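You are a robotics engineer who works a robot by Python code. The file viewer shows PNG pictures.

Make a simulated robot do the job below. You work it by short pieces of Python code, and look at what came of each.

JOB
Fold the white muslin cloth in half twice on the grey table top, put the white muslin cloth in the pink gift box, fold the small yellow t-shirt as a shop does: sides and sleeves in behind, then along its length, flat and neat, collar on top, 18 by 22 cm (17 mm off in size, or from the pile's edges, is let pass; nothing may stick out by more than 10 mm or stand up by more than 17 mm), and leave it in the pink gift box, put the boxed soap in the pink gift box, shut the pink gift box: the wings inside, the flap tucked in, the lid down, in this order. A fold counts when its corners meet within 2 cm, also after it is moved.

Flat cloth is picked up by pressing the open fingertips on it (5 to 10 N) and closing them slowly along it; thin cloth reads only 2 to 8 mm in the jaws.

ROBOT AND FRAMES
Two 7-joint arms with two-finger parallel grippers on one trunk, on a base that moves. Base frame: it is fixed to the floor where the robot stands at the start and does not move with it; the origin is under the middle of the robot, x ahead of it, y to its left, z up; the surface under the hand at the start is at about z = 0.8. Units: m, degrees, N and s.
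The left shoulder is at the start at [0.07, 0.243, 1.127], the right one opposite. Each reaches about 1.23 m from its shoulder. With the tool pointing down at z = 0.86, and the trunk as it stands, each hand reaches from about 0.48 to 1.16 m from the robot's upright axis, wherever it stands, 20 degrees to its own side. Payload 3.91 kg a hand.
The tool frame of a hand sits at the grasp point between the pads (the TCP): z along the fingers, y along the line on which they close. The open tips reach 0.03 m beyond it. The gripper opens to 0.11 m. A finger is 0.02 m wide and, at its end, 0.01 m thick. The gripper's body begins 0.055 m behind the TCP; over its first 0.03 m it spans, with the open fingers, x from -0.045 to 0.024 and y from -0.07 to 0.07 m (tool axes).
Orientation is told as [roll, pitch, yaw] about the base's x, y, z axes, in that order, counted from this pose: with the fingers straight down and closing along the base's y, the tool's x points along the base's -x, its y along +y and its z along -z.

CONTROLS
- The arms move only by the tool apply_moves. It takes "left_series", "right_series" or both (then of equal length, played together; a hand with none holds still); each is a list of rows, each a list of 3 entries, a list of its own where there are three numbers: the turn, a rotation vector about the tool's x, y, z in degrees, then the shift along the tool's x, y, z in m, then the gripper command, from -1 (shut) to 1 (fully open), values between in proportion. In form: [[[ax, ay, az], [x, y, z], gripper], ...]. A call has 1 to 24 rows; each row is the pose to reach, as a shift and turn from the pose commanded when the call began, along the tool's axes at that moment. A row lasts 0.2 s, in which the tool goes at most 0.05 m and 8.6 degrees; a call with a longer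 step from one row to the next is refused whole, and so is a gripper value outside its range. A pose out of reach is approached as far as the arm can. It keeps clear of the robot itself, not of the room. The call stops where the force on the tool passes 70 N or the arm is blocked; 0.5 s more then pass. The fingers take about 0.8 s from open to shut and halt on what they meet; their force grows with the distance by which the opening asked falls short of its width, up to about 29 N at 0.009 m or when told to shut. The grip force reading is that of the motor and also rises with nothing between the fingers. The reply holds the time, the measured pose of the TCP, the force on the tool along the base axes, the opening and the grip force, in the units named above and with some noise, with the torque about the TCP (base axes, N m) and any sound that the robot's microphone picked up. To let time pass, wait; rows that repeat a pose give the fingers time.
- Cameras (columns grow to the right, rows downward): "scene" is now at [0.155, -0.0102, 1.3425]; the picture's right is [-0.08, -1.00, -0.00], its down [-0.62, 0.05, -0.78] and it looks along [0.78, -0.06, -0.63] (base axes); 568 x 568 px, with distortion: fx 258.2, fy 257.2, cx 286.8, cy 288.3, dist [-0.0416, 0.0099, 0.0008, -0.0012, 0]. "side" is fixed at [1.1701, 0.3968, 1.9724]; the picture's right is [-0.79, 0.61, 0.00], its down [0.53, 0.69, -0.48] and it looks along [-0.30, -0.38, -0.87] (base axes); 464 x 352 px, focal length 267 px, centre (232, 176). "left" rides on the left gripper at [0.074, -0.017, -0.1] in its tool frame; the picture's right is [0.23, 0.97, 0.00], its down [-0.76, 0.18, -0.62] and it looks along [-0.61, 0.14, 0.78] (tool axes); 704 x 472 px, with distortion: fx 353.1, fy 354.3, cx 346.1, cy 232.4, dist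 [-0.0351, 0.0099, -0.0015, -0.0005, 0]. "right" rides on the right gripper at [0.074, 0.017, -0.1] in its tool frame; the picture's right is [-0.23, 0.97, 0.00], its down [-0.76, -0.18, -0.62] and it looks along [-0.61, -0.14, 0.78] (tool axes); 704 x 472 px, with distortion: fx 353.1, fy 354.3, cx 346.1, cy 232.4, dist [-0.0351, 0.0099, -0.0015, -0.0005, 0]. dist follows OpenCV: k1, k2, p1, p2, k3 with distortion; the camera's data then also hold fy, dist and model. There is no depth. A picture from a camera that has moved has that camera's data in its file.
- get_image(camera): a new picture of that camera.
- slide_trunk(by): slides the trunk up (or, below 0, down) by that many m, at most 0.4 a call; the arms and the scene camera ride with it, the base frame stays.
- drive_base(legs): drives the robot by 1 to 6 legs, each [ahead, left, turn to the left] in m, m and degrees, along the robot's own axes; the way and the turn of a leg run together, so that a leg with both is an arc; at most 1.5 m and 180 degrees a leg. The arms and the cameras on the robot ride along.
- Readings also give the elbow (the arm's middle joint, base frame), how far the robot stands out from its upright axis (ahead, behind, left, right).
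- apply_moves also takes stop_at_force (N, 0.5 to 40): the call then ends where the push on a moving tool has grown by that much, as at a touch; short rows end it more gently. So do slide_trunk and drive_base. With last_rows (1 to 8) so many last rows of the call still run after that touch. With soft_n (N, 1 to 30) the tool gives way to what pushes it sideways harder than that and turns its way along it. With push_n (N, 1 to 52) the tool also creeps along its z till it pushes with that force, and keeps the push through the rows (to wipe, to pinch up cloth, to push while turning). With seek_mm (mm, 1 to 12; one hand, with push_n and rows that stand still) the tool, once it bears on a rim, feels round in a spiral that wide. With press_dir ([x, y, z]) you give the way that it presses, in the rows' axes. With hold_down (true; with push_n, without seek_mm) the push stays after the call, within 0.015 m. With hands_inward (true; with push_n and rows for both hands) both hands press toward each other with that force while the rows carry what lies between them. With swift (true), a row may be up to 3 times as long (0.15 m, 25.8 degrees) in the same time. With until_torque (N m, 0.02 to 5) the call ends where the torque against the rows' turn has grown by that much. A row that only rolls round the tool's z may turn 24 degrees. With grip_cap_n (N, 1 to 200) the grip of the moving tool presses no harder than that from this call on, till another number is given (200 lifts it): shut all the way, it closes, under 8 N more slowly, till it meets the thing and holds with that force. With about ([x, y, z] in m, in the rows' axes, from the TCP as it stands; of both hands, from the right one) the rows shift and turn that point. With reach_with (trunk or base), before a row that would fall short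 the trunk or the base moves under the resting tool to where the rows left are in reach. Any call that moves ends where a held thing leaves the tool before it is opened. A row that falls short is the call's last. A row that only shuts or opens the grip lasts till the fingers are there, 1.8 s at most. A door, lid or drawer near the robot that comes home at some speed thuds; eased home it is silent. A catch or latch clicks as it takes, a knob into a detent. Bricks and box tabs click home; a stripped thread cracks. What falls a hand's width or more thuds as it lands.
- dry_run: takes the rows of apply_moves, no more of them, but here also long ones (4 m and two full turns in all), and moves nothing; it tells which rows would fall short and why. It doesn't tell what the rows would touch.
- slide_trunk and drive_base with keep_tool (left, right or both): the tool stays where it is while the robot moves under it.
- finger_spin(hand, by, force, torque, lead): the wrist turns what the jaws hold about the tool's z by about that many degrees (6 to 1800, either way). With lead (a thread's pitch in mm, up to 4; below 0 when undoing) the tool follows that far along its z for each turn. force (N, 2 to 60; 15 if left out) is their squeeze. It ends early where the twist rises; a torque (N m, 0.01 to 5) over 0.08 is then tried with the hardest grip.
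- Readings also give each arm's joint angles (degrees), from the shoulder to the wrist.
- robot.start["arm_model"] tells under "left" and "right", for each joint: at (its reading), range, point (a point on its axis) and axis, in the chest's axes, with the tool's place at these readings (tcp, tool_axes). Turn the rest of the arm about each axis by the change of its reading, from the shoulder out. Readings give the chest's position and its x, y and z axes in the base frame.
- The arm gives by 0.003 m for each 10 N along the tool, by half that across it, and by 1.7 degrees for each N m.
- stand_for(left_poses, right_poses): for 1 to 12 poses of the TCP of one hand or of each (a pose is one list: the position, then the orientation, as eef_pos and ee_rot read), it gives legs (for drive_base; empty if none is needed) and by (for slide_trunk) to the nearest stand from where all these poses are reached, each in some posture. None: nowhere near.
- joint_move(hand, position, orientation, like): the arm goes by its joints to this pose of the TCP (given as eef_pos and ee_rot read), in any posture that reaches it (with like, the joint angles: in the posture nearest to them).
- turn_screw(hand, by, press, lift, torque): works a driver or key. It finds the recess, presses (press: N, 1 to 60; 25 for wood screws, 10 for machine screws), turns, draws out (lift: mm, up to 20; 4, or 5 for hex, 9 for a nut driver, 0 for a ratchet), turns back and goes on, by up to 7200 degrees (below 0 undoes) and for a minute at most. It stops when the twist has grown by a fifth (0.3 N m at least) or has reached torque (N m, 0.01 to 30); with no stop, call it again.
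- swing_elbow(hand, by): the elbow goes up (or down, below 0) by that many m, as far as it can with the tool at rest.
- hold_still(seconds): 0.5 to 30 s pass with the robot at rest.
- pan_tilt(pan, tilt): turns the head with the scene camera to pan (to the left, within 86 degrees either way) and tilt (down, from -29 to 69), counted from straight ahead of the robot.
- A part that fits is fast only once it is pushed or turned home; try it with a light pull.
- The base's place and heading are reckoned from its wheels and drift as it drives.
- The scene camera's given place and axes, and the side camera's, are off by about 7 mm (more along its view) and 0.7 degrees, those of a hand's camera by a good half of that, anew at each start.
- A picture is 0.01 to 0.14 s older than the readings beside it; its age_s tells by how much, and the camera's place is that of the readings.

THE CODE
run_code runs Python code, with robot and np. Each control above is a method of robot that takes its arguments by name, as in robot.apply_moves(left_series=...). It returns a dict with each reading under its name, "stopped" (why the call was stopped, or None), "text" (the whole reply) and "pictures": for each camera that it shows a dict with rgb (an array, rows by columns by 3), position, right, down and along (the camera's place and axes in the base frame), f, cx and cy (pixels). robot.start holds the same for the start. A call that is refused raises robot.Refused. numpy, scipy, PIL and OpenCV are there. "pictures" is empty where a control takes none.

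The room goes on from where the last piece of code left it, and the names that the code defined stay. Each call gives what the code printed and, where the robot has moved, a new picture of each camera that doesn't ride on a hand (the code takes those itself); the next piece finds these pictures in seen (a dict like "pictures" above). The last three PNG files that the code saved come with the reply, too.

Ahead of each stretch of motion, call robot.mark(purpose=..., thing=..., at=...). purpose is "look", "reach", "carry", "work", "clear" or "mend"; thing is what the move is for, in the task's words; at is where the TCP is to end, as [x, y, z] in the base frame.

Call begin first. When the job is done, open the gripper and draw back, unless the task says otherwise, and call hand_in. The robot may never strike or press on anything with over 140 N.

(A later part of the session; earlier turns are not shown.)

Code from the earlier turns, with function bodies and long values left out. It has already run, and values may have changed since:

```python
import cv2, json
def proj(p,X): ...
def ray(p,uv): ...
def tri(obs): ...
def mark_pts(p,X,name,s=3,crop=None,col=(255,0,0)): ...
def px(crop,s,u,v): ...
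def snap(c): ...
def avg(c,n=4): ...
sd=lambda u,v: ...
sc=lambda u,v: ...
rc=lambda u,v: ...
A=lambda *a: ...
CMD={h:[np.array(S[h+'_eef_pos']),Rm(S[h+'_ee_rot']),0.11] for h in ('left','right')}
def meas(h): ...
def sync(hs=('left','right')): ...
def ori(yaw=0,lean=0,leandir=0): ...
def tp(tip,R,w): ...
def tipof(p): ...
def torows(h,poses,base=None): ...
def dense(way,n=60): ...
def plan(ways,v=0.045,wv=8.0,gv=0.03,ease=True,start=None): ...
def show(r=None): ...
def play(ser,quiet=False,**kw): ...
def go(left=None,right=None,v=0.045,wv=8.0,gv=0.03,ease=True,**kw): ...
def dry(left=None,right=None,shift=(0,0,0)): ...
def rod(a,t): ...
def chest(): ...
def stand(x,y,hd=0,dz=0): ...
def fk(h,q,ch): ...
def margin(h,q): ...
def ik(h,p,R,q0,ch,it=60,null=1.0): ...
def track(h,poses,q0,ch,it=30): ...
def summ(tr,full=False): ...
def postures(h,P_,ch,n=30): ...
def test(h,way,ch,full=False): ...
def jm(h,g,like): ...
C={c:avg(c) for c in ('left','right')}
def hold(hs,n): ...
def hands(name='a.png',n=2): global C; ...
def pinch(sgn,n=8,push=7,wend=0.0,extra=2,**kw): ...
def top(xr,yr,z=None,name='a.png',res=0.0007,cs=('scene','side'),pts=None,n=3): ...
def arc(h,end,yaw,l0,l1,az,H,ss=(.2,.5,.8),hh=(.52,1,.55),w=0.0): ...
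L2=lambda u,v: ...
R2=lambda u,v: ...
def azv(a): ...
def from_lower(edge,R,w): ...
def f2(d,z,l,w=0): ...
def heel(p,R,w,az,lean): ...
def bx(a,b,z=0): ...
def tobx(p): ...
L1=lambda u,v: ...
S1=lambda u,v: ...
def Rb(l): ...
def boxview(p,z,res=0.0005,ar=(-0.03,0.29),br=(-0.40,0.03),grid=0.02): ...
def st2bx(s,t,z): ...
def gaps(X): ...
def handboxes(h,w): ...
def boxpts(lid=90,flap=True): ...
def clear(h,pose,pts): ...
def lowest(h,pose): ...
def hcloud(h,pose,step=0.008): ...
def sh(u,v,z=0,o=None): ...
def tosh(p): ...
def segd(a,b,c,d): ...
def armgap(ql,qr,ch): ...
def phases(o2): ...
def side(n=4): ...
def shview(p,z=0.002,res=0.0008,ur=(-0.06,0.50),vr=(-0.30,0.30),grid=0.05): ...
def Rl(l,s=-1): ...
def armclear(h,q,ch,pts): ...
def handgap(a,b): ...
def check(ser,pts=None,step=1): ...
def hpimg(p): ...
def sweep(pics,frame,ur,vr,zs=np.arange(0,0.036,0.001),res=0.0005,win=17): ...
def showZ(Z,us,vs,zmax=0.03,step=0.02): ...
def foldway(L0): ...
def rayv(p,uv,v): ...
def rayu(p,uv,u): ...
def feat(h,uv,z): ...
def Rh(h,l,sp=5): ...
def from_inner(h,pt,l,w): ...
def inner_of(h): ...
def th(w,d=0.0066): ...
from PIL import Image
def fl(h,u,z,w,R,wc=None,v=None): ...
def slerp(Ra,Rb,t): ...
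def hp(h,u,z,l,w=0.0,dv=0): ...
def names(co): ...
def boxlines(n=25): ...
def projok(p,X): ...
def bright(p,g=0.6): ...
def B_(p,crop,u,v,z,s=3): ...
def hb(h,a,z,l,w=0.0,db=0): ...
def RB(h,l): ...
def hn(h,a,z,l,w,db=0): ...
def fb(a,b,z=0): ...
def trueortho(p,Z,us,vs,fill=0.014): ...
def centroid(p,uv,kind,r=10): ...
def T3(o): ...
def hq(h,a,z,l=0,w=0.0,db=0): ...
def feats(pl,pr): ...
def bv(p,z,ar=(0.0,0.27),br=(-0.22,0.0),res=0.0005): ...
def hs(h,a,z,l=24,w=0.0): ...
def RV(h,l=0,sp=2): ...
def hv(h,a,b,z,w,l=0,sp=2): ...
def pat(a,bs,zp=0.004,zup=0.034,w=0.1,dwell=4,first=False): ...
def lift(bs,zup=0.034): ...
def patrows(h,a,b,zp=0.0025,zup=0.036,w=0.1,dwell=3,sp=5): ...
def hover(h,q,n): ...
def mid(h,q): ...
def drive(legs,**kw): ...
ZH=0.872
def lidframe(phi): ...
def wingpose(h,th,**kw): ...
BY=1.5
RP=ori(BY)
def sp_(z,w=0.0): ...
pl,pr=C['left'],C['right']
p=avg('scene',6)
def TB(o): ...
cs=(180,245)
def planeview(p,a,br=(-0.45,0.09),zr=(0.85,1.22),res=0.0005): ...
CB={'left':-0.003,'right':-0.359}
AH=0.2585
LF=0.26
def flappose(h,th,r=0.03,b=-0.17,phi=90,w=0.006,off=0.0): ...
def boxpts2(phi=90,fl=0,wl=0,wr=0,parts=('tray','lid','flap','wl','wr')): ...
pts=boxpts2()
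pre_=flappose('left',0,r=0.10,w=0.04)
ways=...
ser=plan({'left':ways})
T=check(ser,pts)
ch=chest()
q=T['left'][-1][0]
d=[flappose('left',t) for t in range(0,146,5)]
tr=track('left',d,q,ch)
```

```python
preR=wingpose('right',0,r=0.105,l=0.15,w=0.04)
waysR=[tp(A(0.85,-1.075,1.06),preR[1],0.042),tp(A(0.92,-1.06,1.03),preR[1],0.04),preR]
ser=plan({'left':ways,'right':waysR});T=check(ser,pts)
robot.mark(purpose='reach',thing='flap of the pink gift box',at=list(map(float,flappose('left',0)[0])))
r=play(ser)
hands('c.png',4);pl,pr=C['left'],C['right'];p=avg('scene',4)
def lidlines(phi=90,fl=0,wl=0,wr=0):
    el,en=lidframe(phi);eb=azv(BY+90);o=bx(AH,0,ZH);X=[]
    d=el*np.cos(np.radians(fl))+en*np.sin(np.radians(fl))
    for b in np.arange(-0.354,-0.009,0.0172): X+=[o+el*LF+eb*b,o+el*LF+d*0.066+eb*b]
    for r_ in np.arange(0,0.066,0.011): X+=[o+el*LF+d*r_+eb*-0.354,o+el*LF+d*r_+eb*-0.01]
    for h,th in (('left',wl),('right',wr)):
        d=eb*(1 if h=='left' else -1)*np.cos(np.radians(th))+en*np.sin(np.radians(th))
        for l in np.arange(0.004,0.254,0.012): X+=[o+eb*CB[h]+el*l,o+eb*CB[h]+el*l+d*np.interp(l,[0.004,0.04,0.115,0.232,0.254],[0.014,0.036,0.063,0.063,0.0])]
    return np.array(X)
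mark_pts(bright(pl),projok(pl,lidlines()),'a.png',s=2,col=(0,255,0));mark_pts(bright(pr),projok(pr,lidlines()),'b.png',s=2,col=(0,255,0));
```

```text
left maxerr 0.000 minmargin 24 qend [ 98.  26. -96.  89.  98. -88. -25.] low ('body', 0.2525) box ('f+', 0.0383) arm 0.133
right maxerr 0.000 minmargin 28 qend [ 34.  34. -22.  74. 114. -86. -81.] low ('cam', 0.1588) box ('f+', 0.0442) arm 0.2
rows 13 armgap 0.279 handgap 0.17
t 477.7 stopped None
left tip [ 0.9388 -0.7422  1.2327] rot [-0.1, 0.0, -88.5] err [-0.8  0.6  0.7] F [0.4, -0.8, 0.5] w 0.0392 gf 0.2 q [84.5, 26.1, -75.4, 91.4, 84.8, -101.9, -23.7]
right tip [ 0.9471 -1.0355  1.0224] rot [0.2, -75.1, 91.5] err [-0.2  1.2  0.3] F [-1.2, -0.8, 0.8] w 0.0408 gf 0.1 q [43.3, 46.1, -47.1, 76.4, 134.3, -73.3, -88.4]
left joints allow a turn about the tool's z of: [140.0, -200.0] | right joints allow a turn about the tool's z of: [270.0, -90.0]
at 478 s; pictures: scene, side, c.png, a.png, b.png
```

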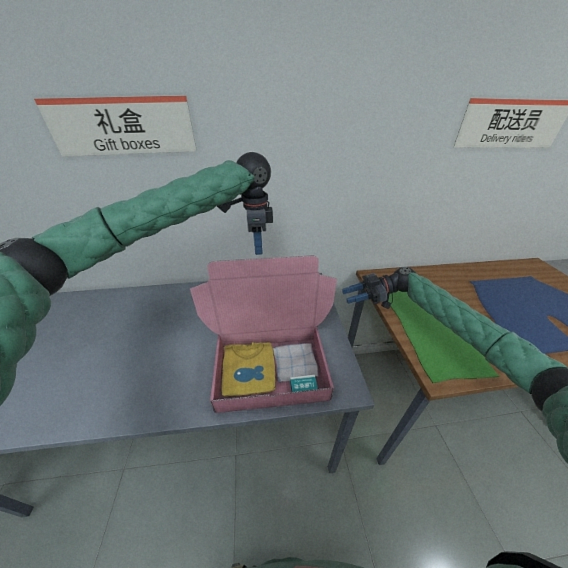

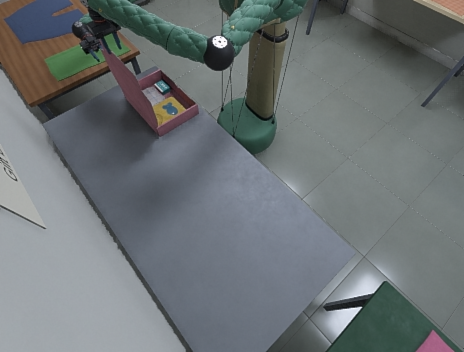

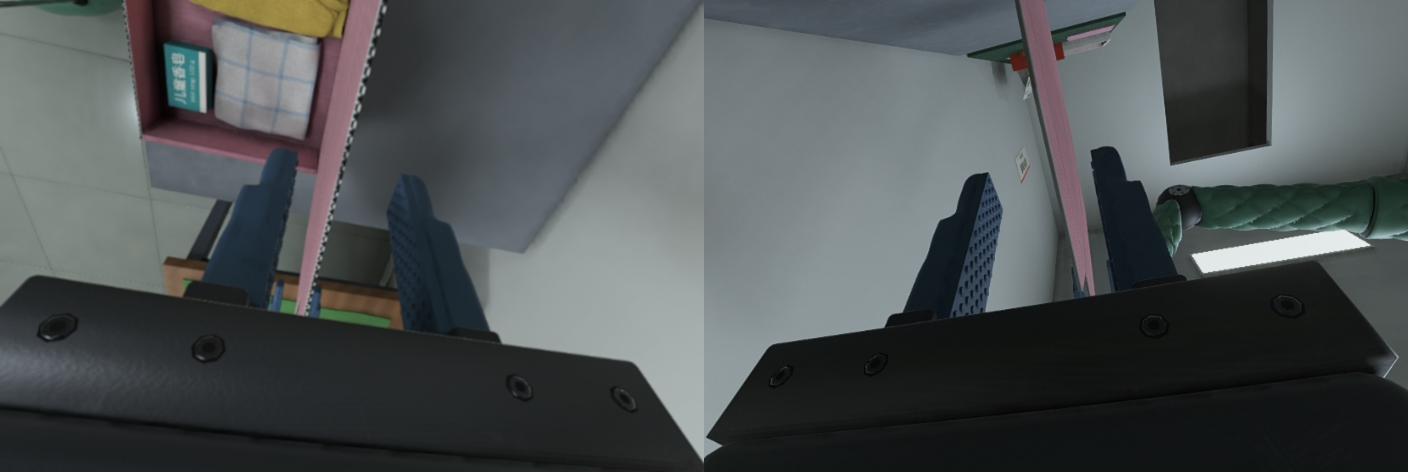

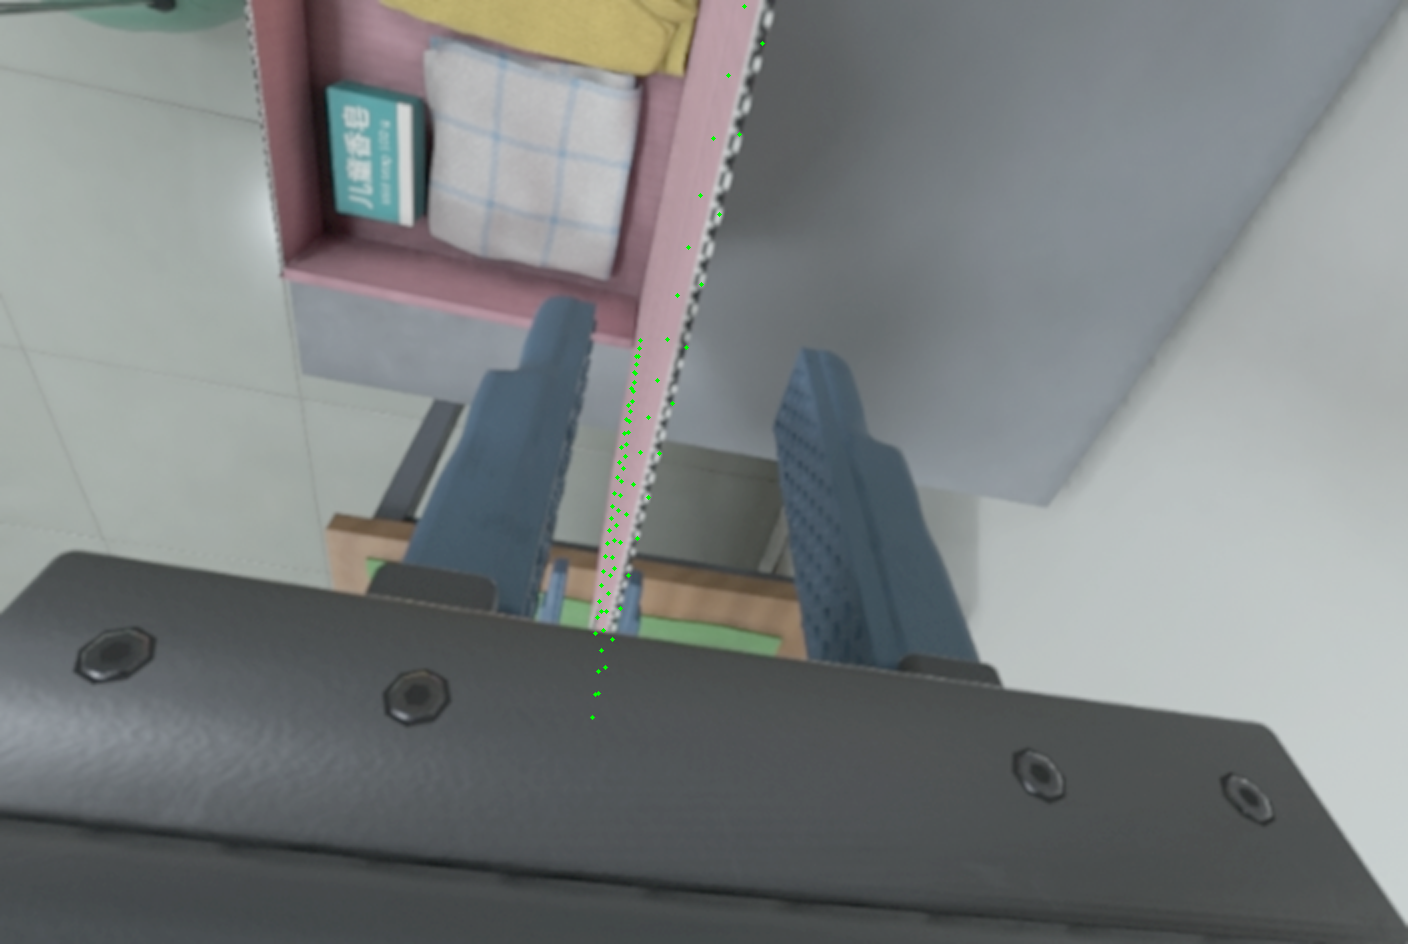

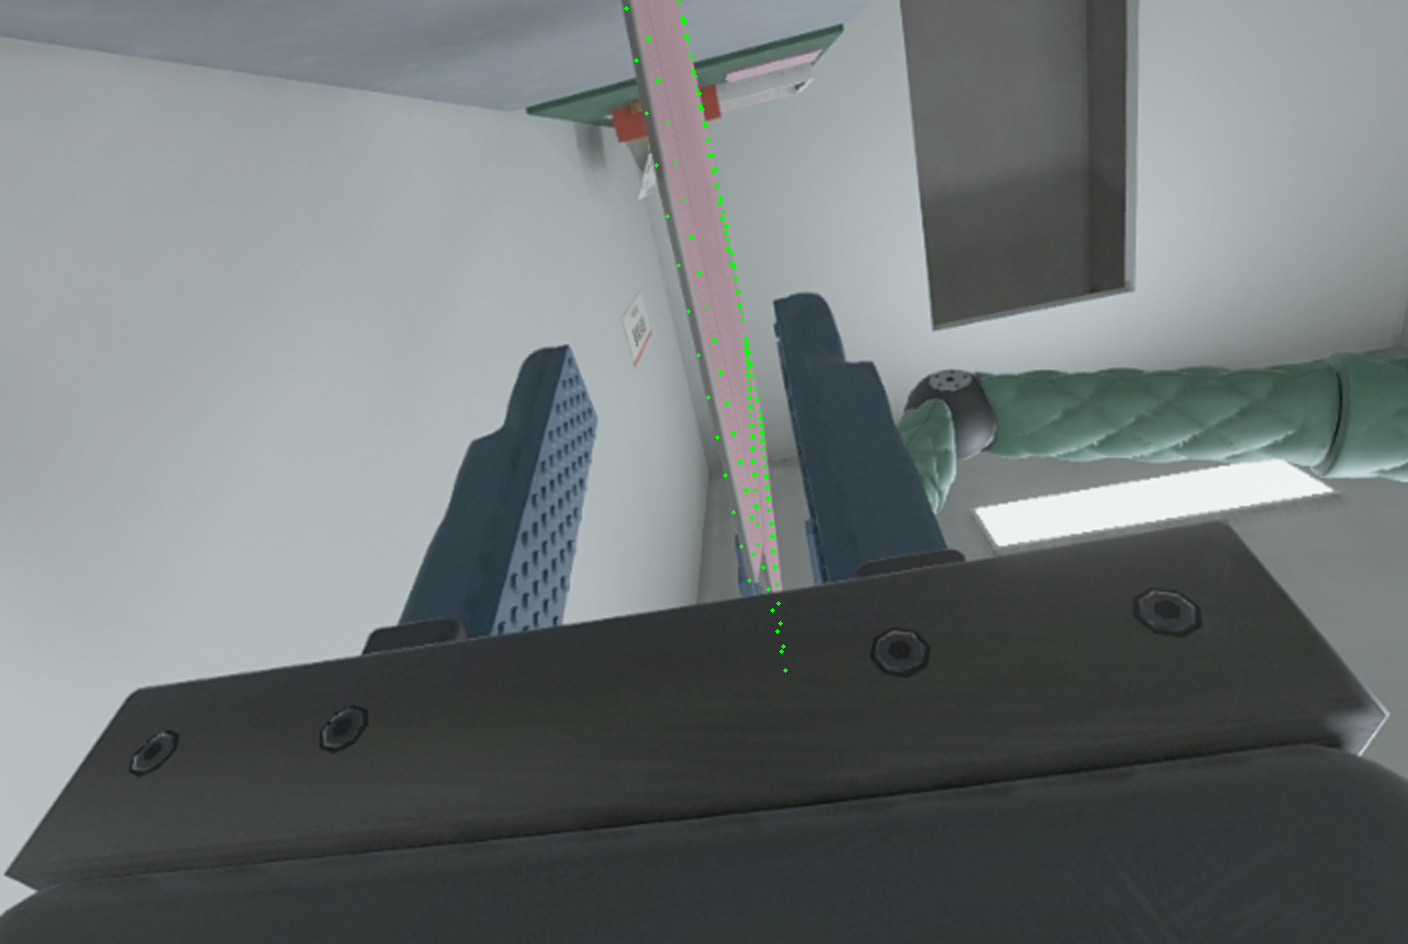

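```python
ser=plan({'left':[flappose('left',0,r=0.06,w=0.024),flappose('left',0,r=0.03,w=0.012)]},v=0.025,gv=0.012)
ser['left']+=[flappose('left',0,w=0.0065)]
r=play(ser);f0=np.array(r['left_contact_force']);m0=np.array(r['left_moment'])
robot.mark(purpose='work',thing='flap of the pink gift box',at=list(map(float,flappose('left',130)[0])))
r=play({'left':[flappose('left',t,w=0.0065) for t in (4,11,18,25,32,39,46,53,60,66,70)]},grip_cap_n=200)
print(np.array(r['left_contact_force'])-f0,np.array(r['left_moment'])-m0)
hands('c.png',3);pl,pr=C['left'],C['right'];p=avg('scene',3)
a1=mark_pts(bright(pl),projok(pl,lidlines(fl=66)),None,s=1.4,col=(0,255,0));a2=mark_pts(bright(pr),projok(pr,lidlines(fl=66)),None,s=1.4,col=(0,255,0))
Image.fromarray(np.hstack([a1,a2])).save('c.png')
mark_pts(p,list(lidlines(fl=66))+list(boxlines(12)),'b.png',s=5,crop=(170,210,370,420),col=(0,255,0));
```

```text
t 479.4 stopped None
left tip [ 0.9389 -0.7423  1.163 ] rot [-0.1, 0.2, -88.5] err [-0.7  0.4  1. ] F [0.3, -0.4, 0.7] w 0.0058 gf 0.1 q [81.0, 26.5, -78.1, 91.7, 81.6, -97.9, -24.1]
right tip [ 0.9465 -1.0355  1.023 ] rot [0.2, -75.1, 91.5] err [-0.8  1.2  0.9] F [-1.1, -0.8, 0.9] w 0.0408 gf 0.1 q [43.2, 46.2, -47.1, 76.6, 134.3, -73.2, -88.3]
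left joints allow a turn about the tool's z of: [140.0, -200.0]
t 482.0 stopped None
left tip [ 0.9087 -0.7432  1.1462] rot [70.0, 0.0, -88.5] err [-2.8  0.4  4. ] F [-1.2, 1.1, 6.9] w 0.0068 gf 3.0 q [76.4, 33.3, -95.3, 119.8, 3.1, -88.2, 5.1]
right tip [ 0.9462 -1.0356  1.0233] rot [0.1, -75.1, 91.6] err [-1.1  1.1  1.2] F [-1.2, -0.7, 0.6] w 0.0408 gf 0.1 q [43.3, 46.0, -47.1, 76.2, 134.3, -73.4, -88.4]
left joints allow a turn about the tool's z of: [220.0, -240.0]
[-1.5  1.5  6.2] [-0.08 -0.06 -0.06]
at 482 s; pictures: scene, side, c.png, b.png
```

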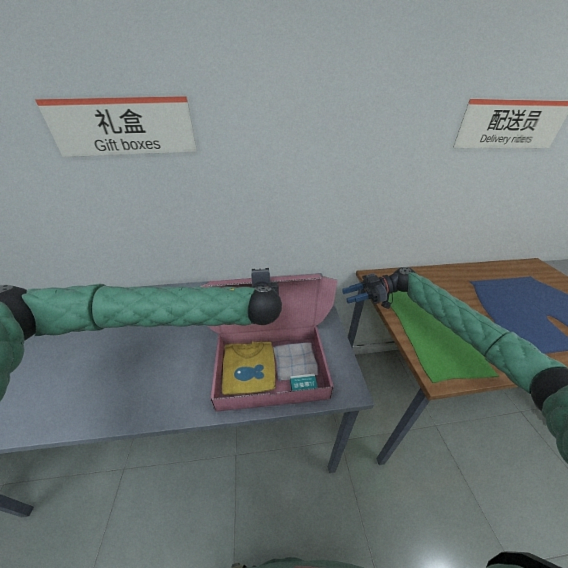

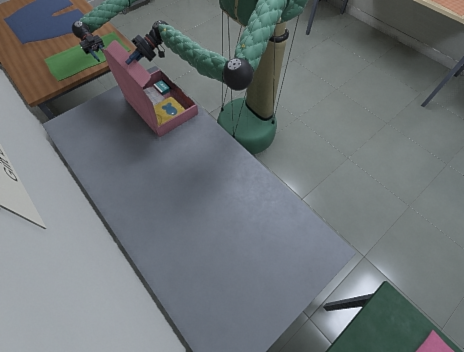

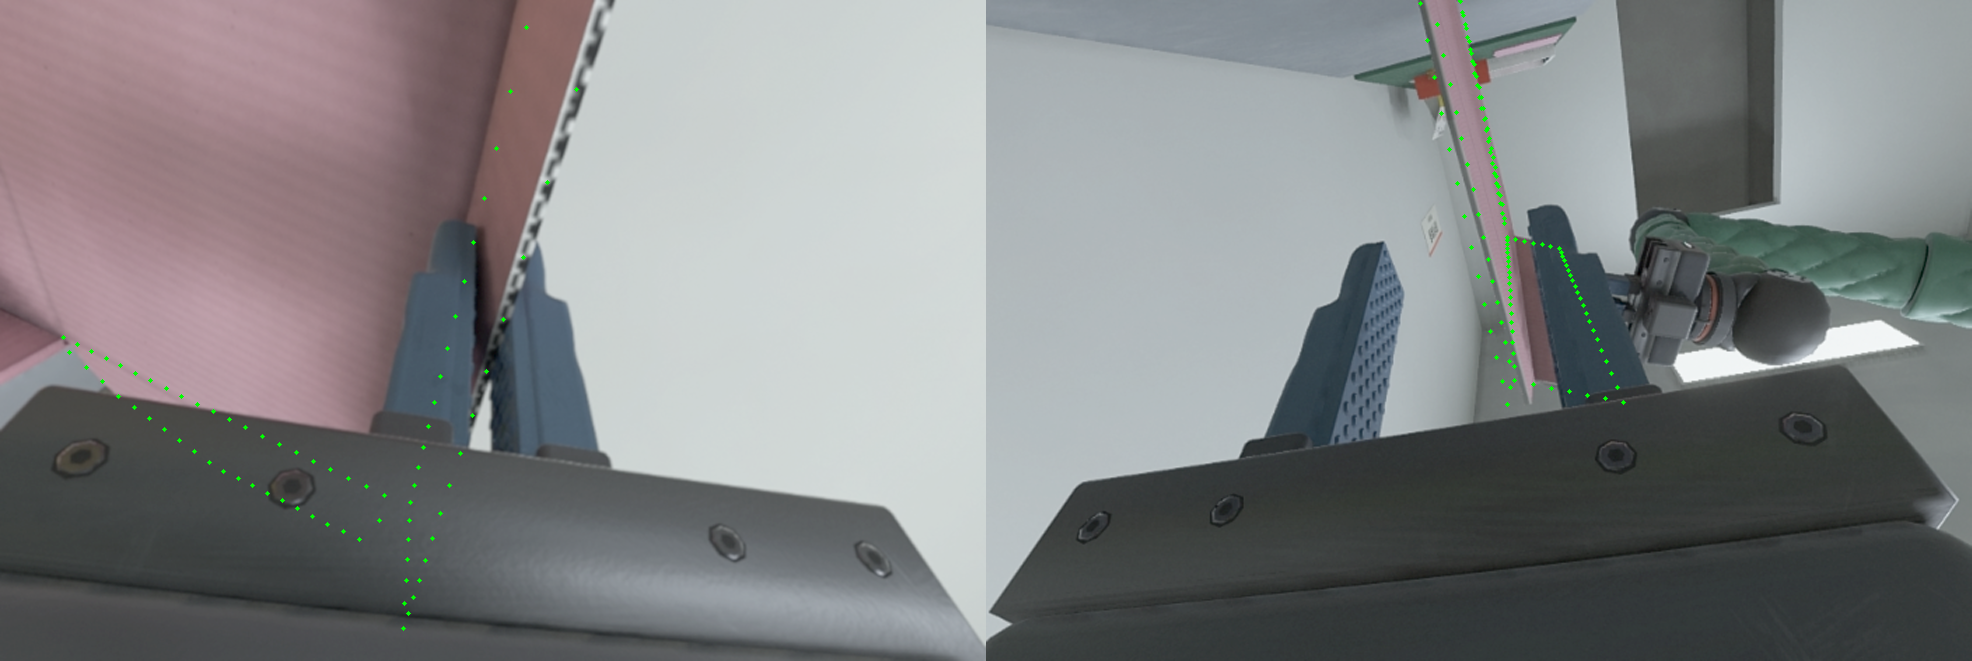

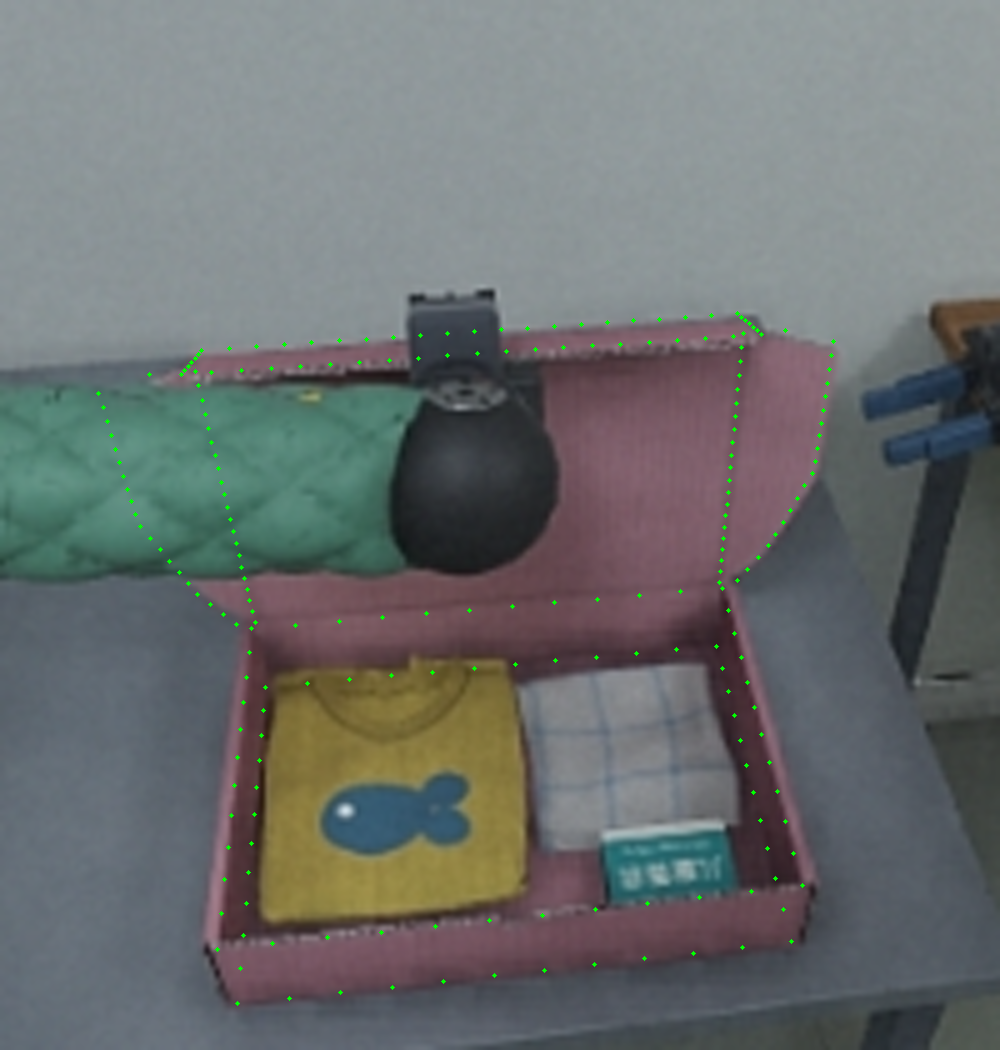

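```python
rows=[flappose('left',t,r=0.03+0.006*min(1,(t-70)/35),w=0.0065) for t in (74,81,88,95,102,109,115,120,122)]
r=play({'left':rows+[rows[-1]]*2})
print(np.array(r['left_mean force'])-f0,np.array(r['left_moment'])-m0)
hands('c.png',3);pl,pr=C['left'],C['right'];p=avg('scene',3)
a1=mark_pts(bright(pl),projok(pl,lidlines(fl=118)),None,s=1.4,col=(0,255,0));a2=mark_pts(bright(pr),projok(pr,lidlines(fl=118)),None,s=1.4,col=(0,255,0))
Image.fromarray(np.hstack([a1,a2])).save('c.png')
mark_pts(p,list(lidlines(fl=118))+list(boxlines(12)),'b.png',s=5,crop=(170,210,370,420),col=(0,255,0));
```

```text
t 484.2 stopped None
left tip [ 0.9073 -0.7436  1.118 ] rot [122.6, -0.2, -88.7] err [-1.7  0.1  4.8] F [0.7, 0.2, 7.9] w 0.007 gf 4.3 q [70.7, 27.5, -111.3, 103.8, -57.6, -100.5, 21.8]
right tip [ 0.9462 -1.0354  1.0234] rot [0.1, -75.1, 91.6] err [-1.1  1.3  1.3] F [-1.0, -0.5, 0.3] w 0.0408 gf 0.0 q [43.4, 46.0, -47.2, 76.3, 134.3, -73.3, -88.3]
left joints allow a turn about the tool's z of: [210.0, -160.0]
[-0.17  1.06  7.04] [ 0.06 -0.39 -0.11]
at 484 s; pictures: scene, side, c.png, b.png
```

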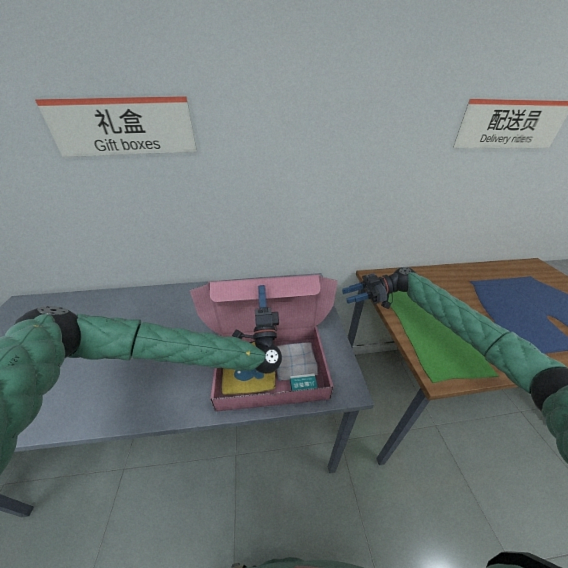

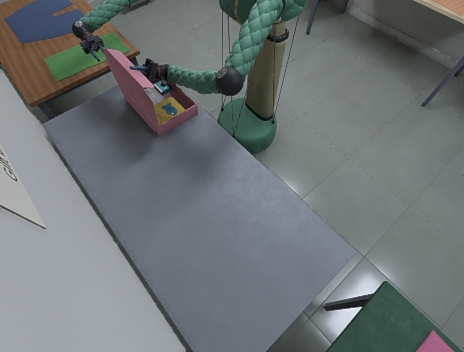

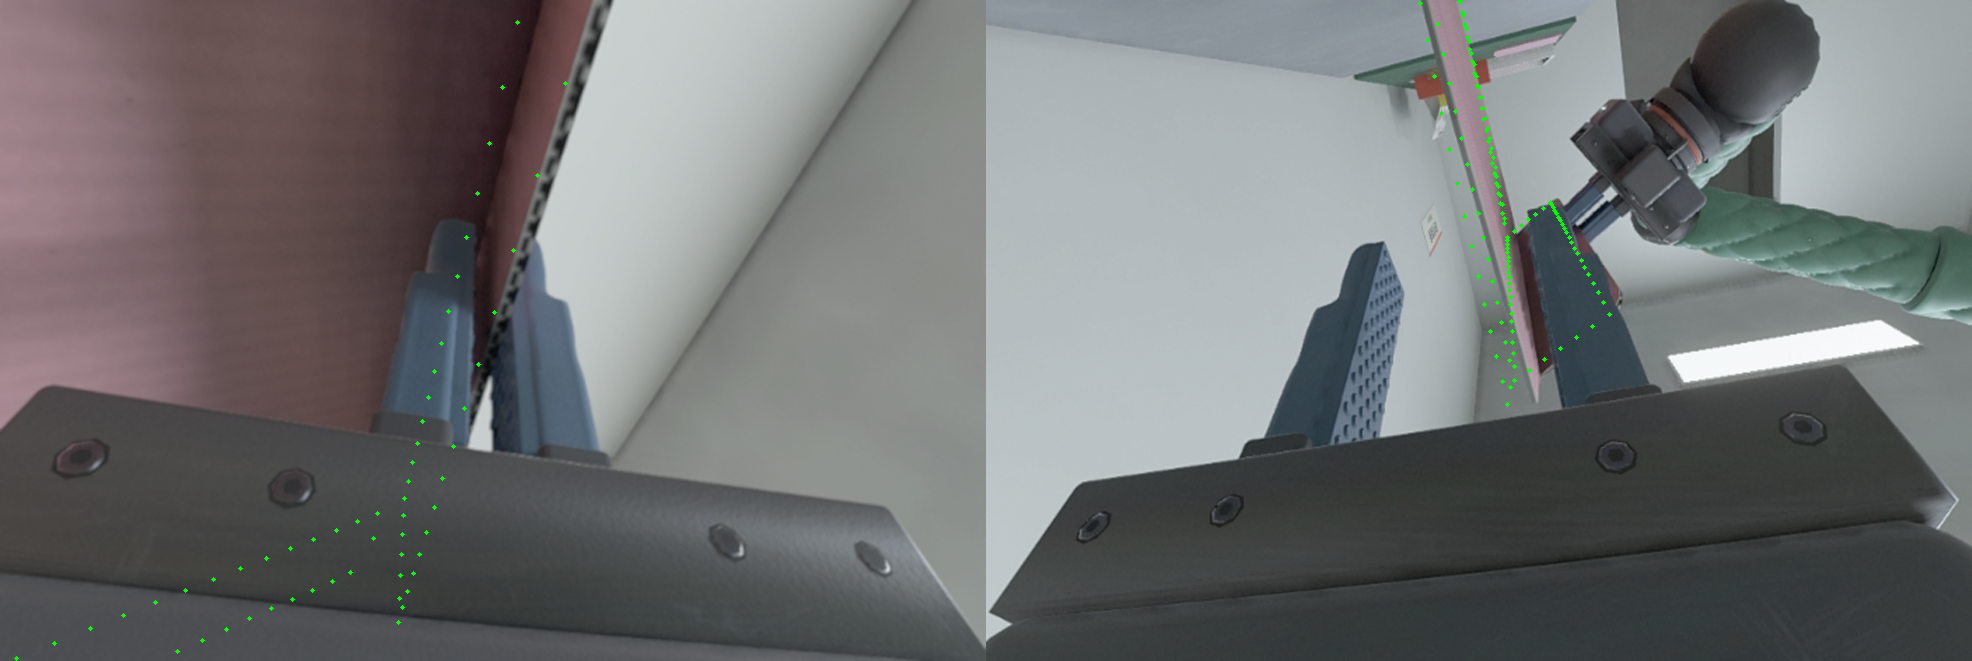

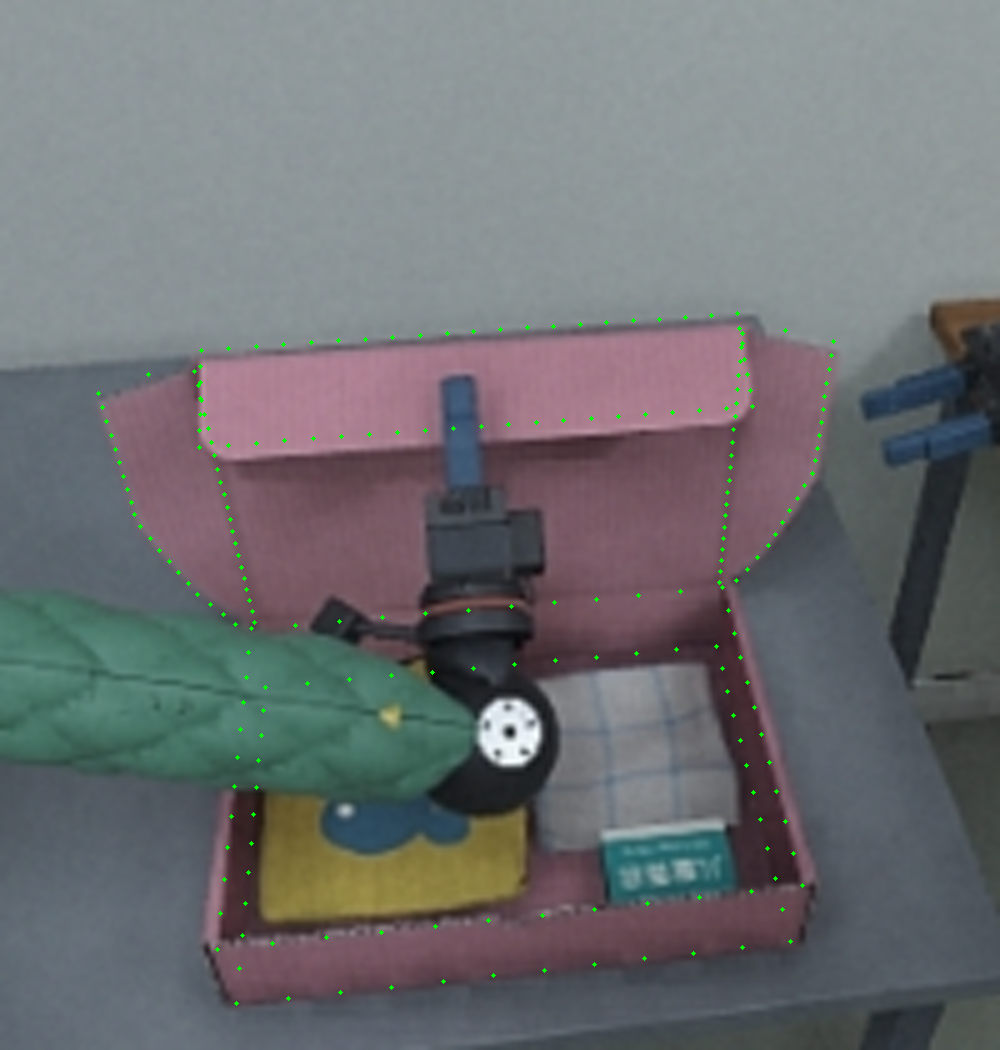

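```python
rows=[flappose('left',122,r=0.036,w=w,off=-(w-0.0065)/2) for w in (0.016,0.028,0.04,0.052,0.06)]
r=play({'left':rows+[rows[-1]]})
print(np.array(r['left_contact_force'])-f0,np.array(r['left_moment'])-m0)
hands('c.png',3);pl,pr=C['left'],C['right'];p=avg('scene',3)
a1=mark_pts(bright(pl),projok(pl,lidlines(phi=88,fl=90)),None,s=1.4,col=(0,255,0));a2=mark_pts(bright(pr),projok(pr,lidlines(phi=88,fl=90)),None,s=1.4,col=(0,255,0))
Image.fromarray(np.hstack([a1,a2])).save('c.png')
mark_pts(p,list(lidlines(phi=88,fl=90))+list(boxlines(12)),'b.png',s=5,crop=(170,210,370,420),col=(0,255,0));
```

```text
t 486.1 stopped None
left tip [ 0.8944 -0.7435  1.1358] rot [122.1, 0.0, -88.6] err [-0.6  0.5  0.2] F [1.2, 1.4, 0.5] w 0.06 gf 0.7 q [71.2, 28.4, -110.5, 107.0, -57.3, -100.8, 19.3]
right tip [ 0.9464 -1.0356  1.0233] rot [0.1, -75.1, 91.5] err [-1.   1.1  1.2] F [-1.1, -0.7, 0.2] w 0.0408 gf 0.1 q [43.3, 46.1, -47.1, 76.4, 134.3, -73.3, -88.3]
left joints allow a turn about the tool's z of: [200.0, -160.0]
[ 0.9  1.8 -0.2] [ 0.04 -0.28 -0.12]
at 486 s; pictures: scene, side, c.png, b.png
```

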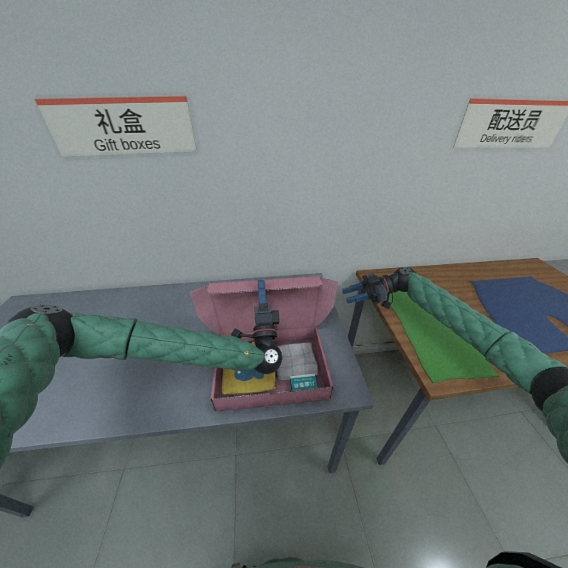

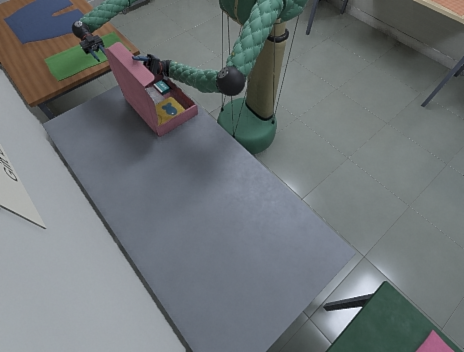

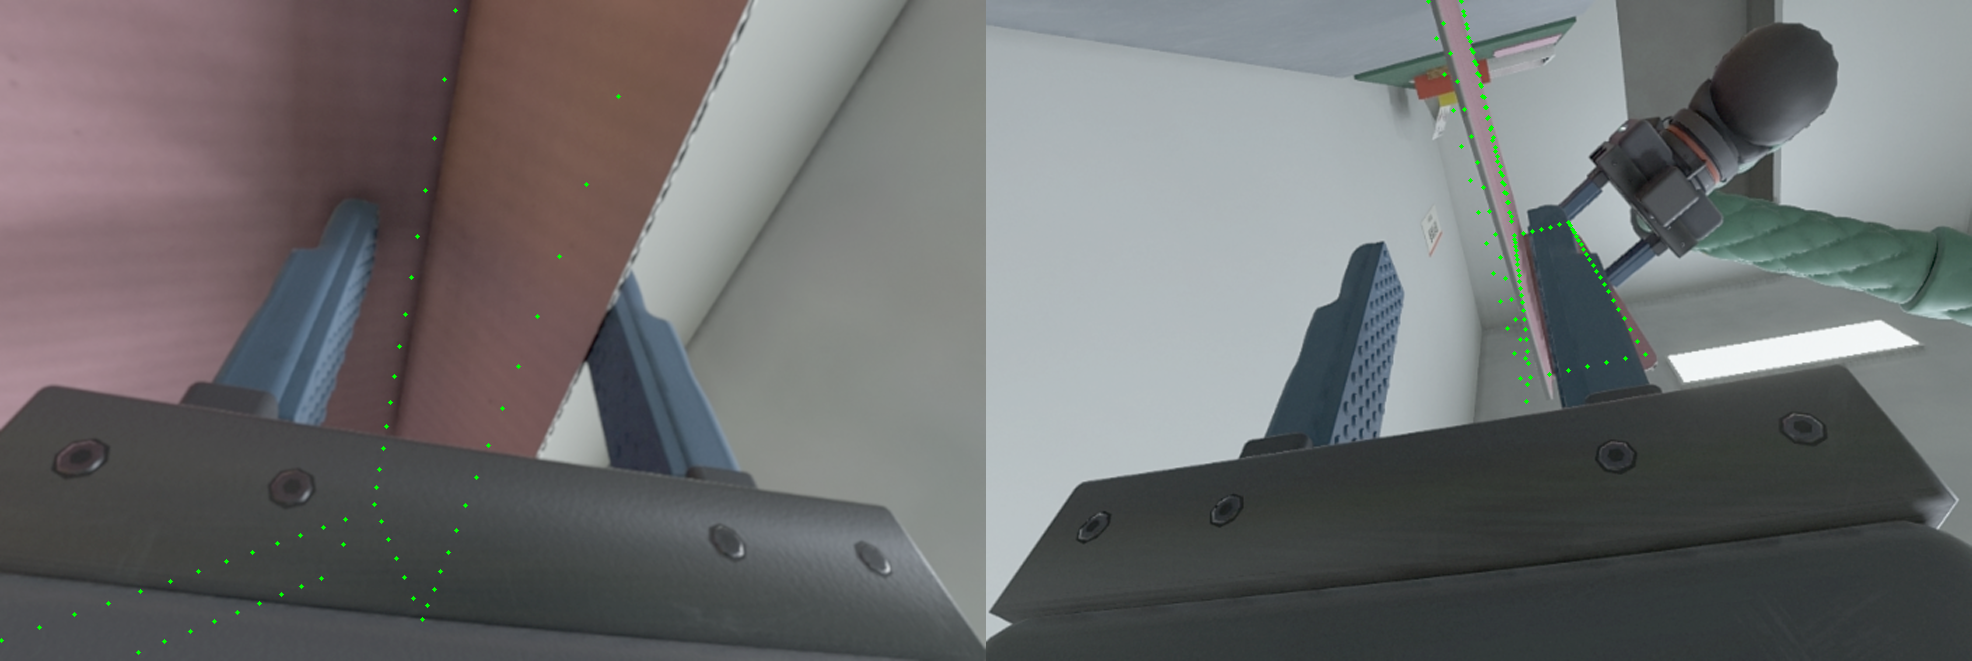

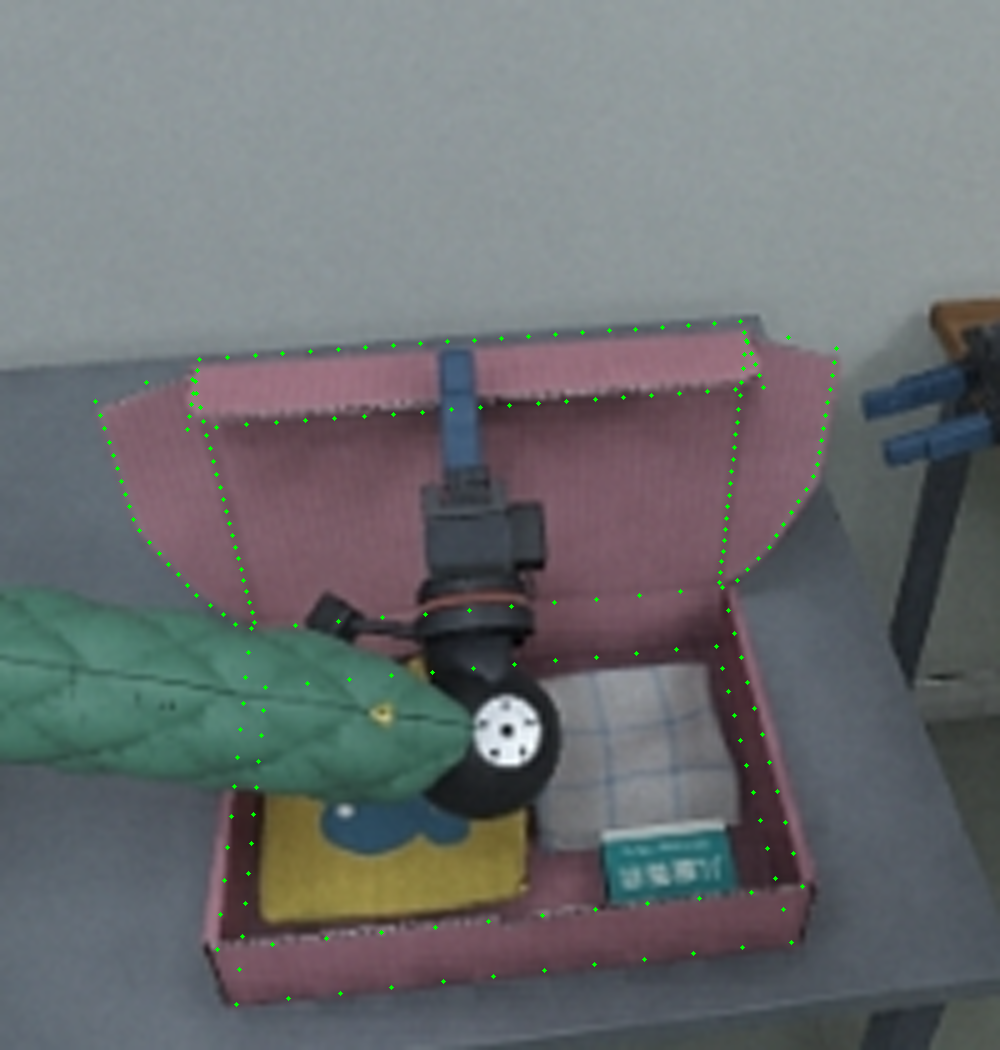

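```python
from scipy.optimize import least_squares
def line_res(p,uv,P0_,d):
    c,D=ray(p,uv);D=D[0];n=np.cross(D,d);n/=np.linalg.norm(n);return (P0_-c)@n
def resid(x):
    phi,fl=x;el,en=lidframe(phi);eb=azv(BY+90);o=bx(AH,0,ZH);d=el*np.cos(np.radians(fl))+en*np.sin(np.radians(fl))
    R_=[line_res(pl,px((0,0),1.4,*uv),o+el*LF+en*0.001,eb) for uv in ((467,20),(398,430))]
    R_+=[line_res(pl,px((0,0),1.4,*uv),o+el*LF+d*0.066,eb) for uv in ((752,5),(541,452))]
    R_+=[line_res(pr,px((0,0),1.4,u-986,v),o+eb*-0.422,el) for u,v in ((1550,385),(1470,130))]
    return R_
s_=least_squares(resid,[87,80]);print(s_.x,np.round(s_.fun,4))
phi,fl=s_.x;el,en=lidframe(phi);d=el*np.cos(np.radians(fl))+en*np.sin(np.radians(fl));E=bx(AH,-0.17,ZH)+el*LF+d*0.066
pm,Rmm=meas('left');print('edge in tool',(E-pm)@Rmm,'crease',(bx(AH,-0.17,ZH)+el*LF-pm)@Rmm)
```

```text
[85.48693848 77.24989302] [ 0.0024  0.0002  0.0003 -0.0003  0.0019 -0.0009]
edge in tool [-0.00058722  0.02558542 -0.00173951] crease [-0.00047321 -0.01713519  0.0485689 ]
at 486 s; pictures: none, as the robot has not moved
```

```python
rows=[flappose('left',122,r=0.036,w=w,off=-(w-0.0065)/2) for w in (0.07,0.08)]
robot.mark(purpose='clear',thing='flap of the pink gift box',at=list(map(float,flappose('left',110,r=0.11)[0])))
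r=play({'left':rows+[rows[-1]]})
hands('c.png',3);pl,pr=C['left'],C['right'];p=avg('scene',3)
a1=mark_pts(bright(pl),projok(pl,lidlines(phi=85.5,fl=77)),None,s=1.4,col=(0,255,0));a2=mark_pts(bright(pr),projok(pr,lidlines(phi=85.5,fl=77)),None,s=1.4,col=(0,255,0))
Image.fromarray(np.hstack([a1,a2])).save('c.png')
```

```text
t 487.0 stopped None
left tip [ 0.889  -0.7433  1.1442] rot [122.0, 0.1, -88.6] err [-0.7  0.9  0.1] F [1.5, 1.6, -0.7] w 0.08 gf 0.0 q [70.6, 29.1, -109.2, 108.2, -57.8, -100.2, 17.9]
right tip [ 0.9464 -1.0355  1.0233] rot [0.1, -75.1, 91.5] err [-1.   1.2  1.2] F [-1.1, -0.7, 0.2] w 0.0408 gf 0.0 q [43.3, 46.1, -47.1, 76.4, 134.3, -73.3, -88.4]
left joints allow a turn about the tool's z of: [200.0, -160.0]
at 487 s; pictures: scene, side, c.png
```

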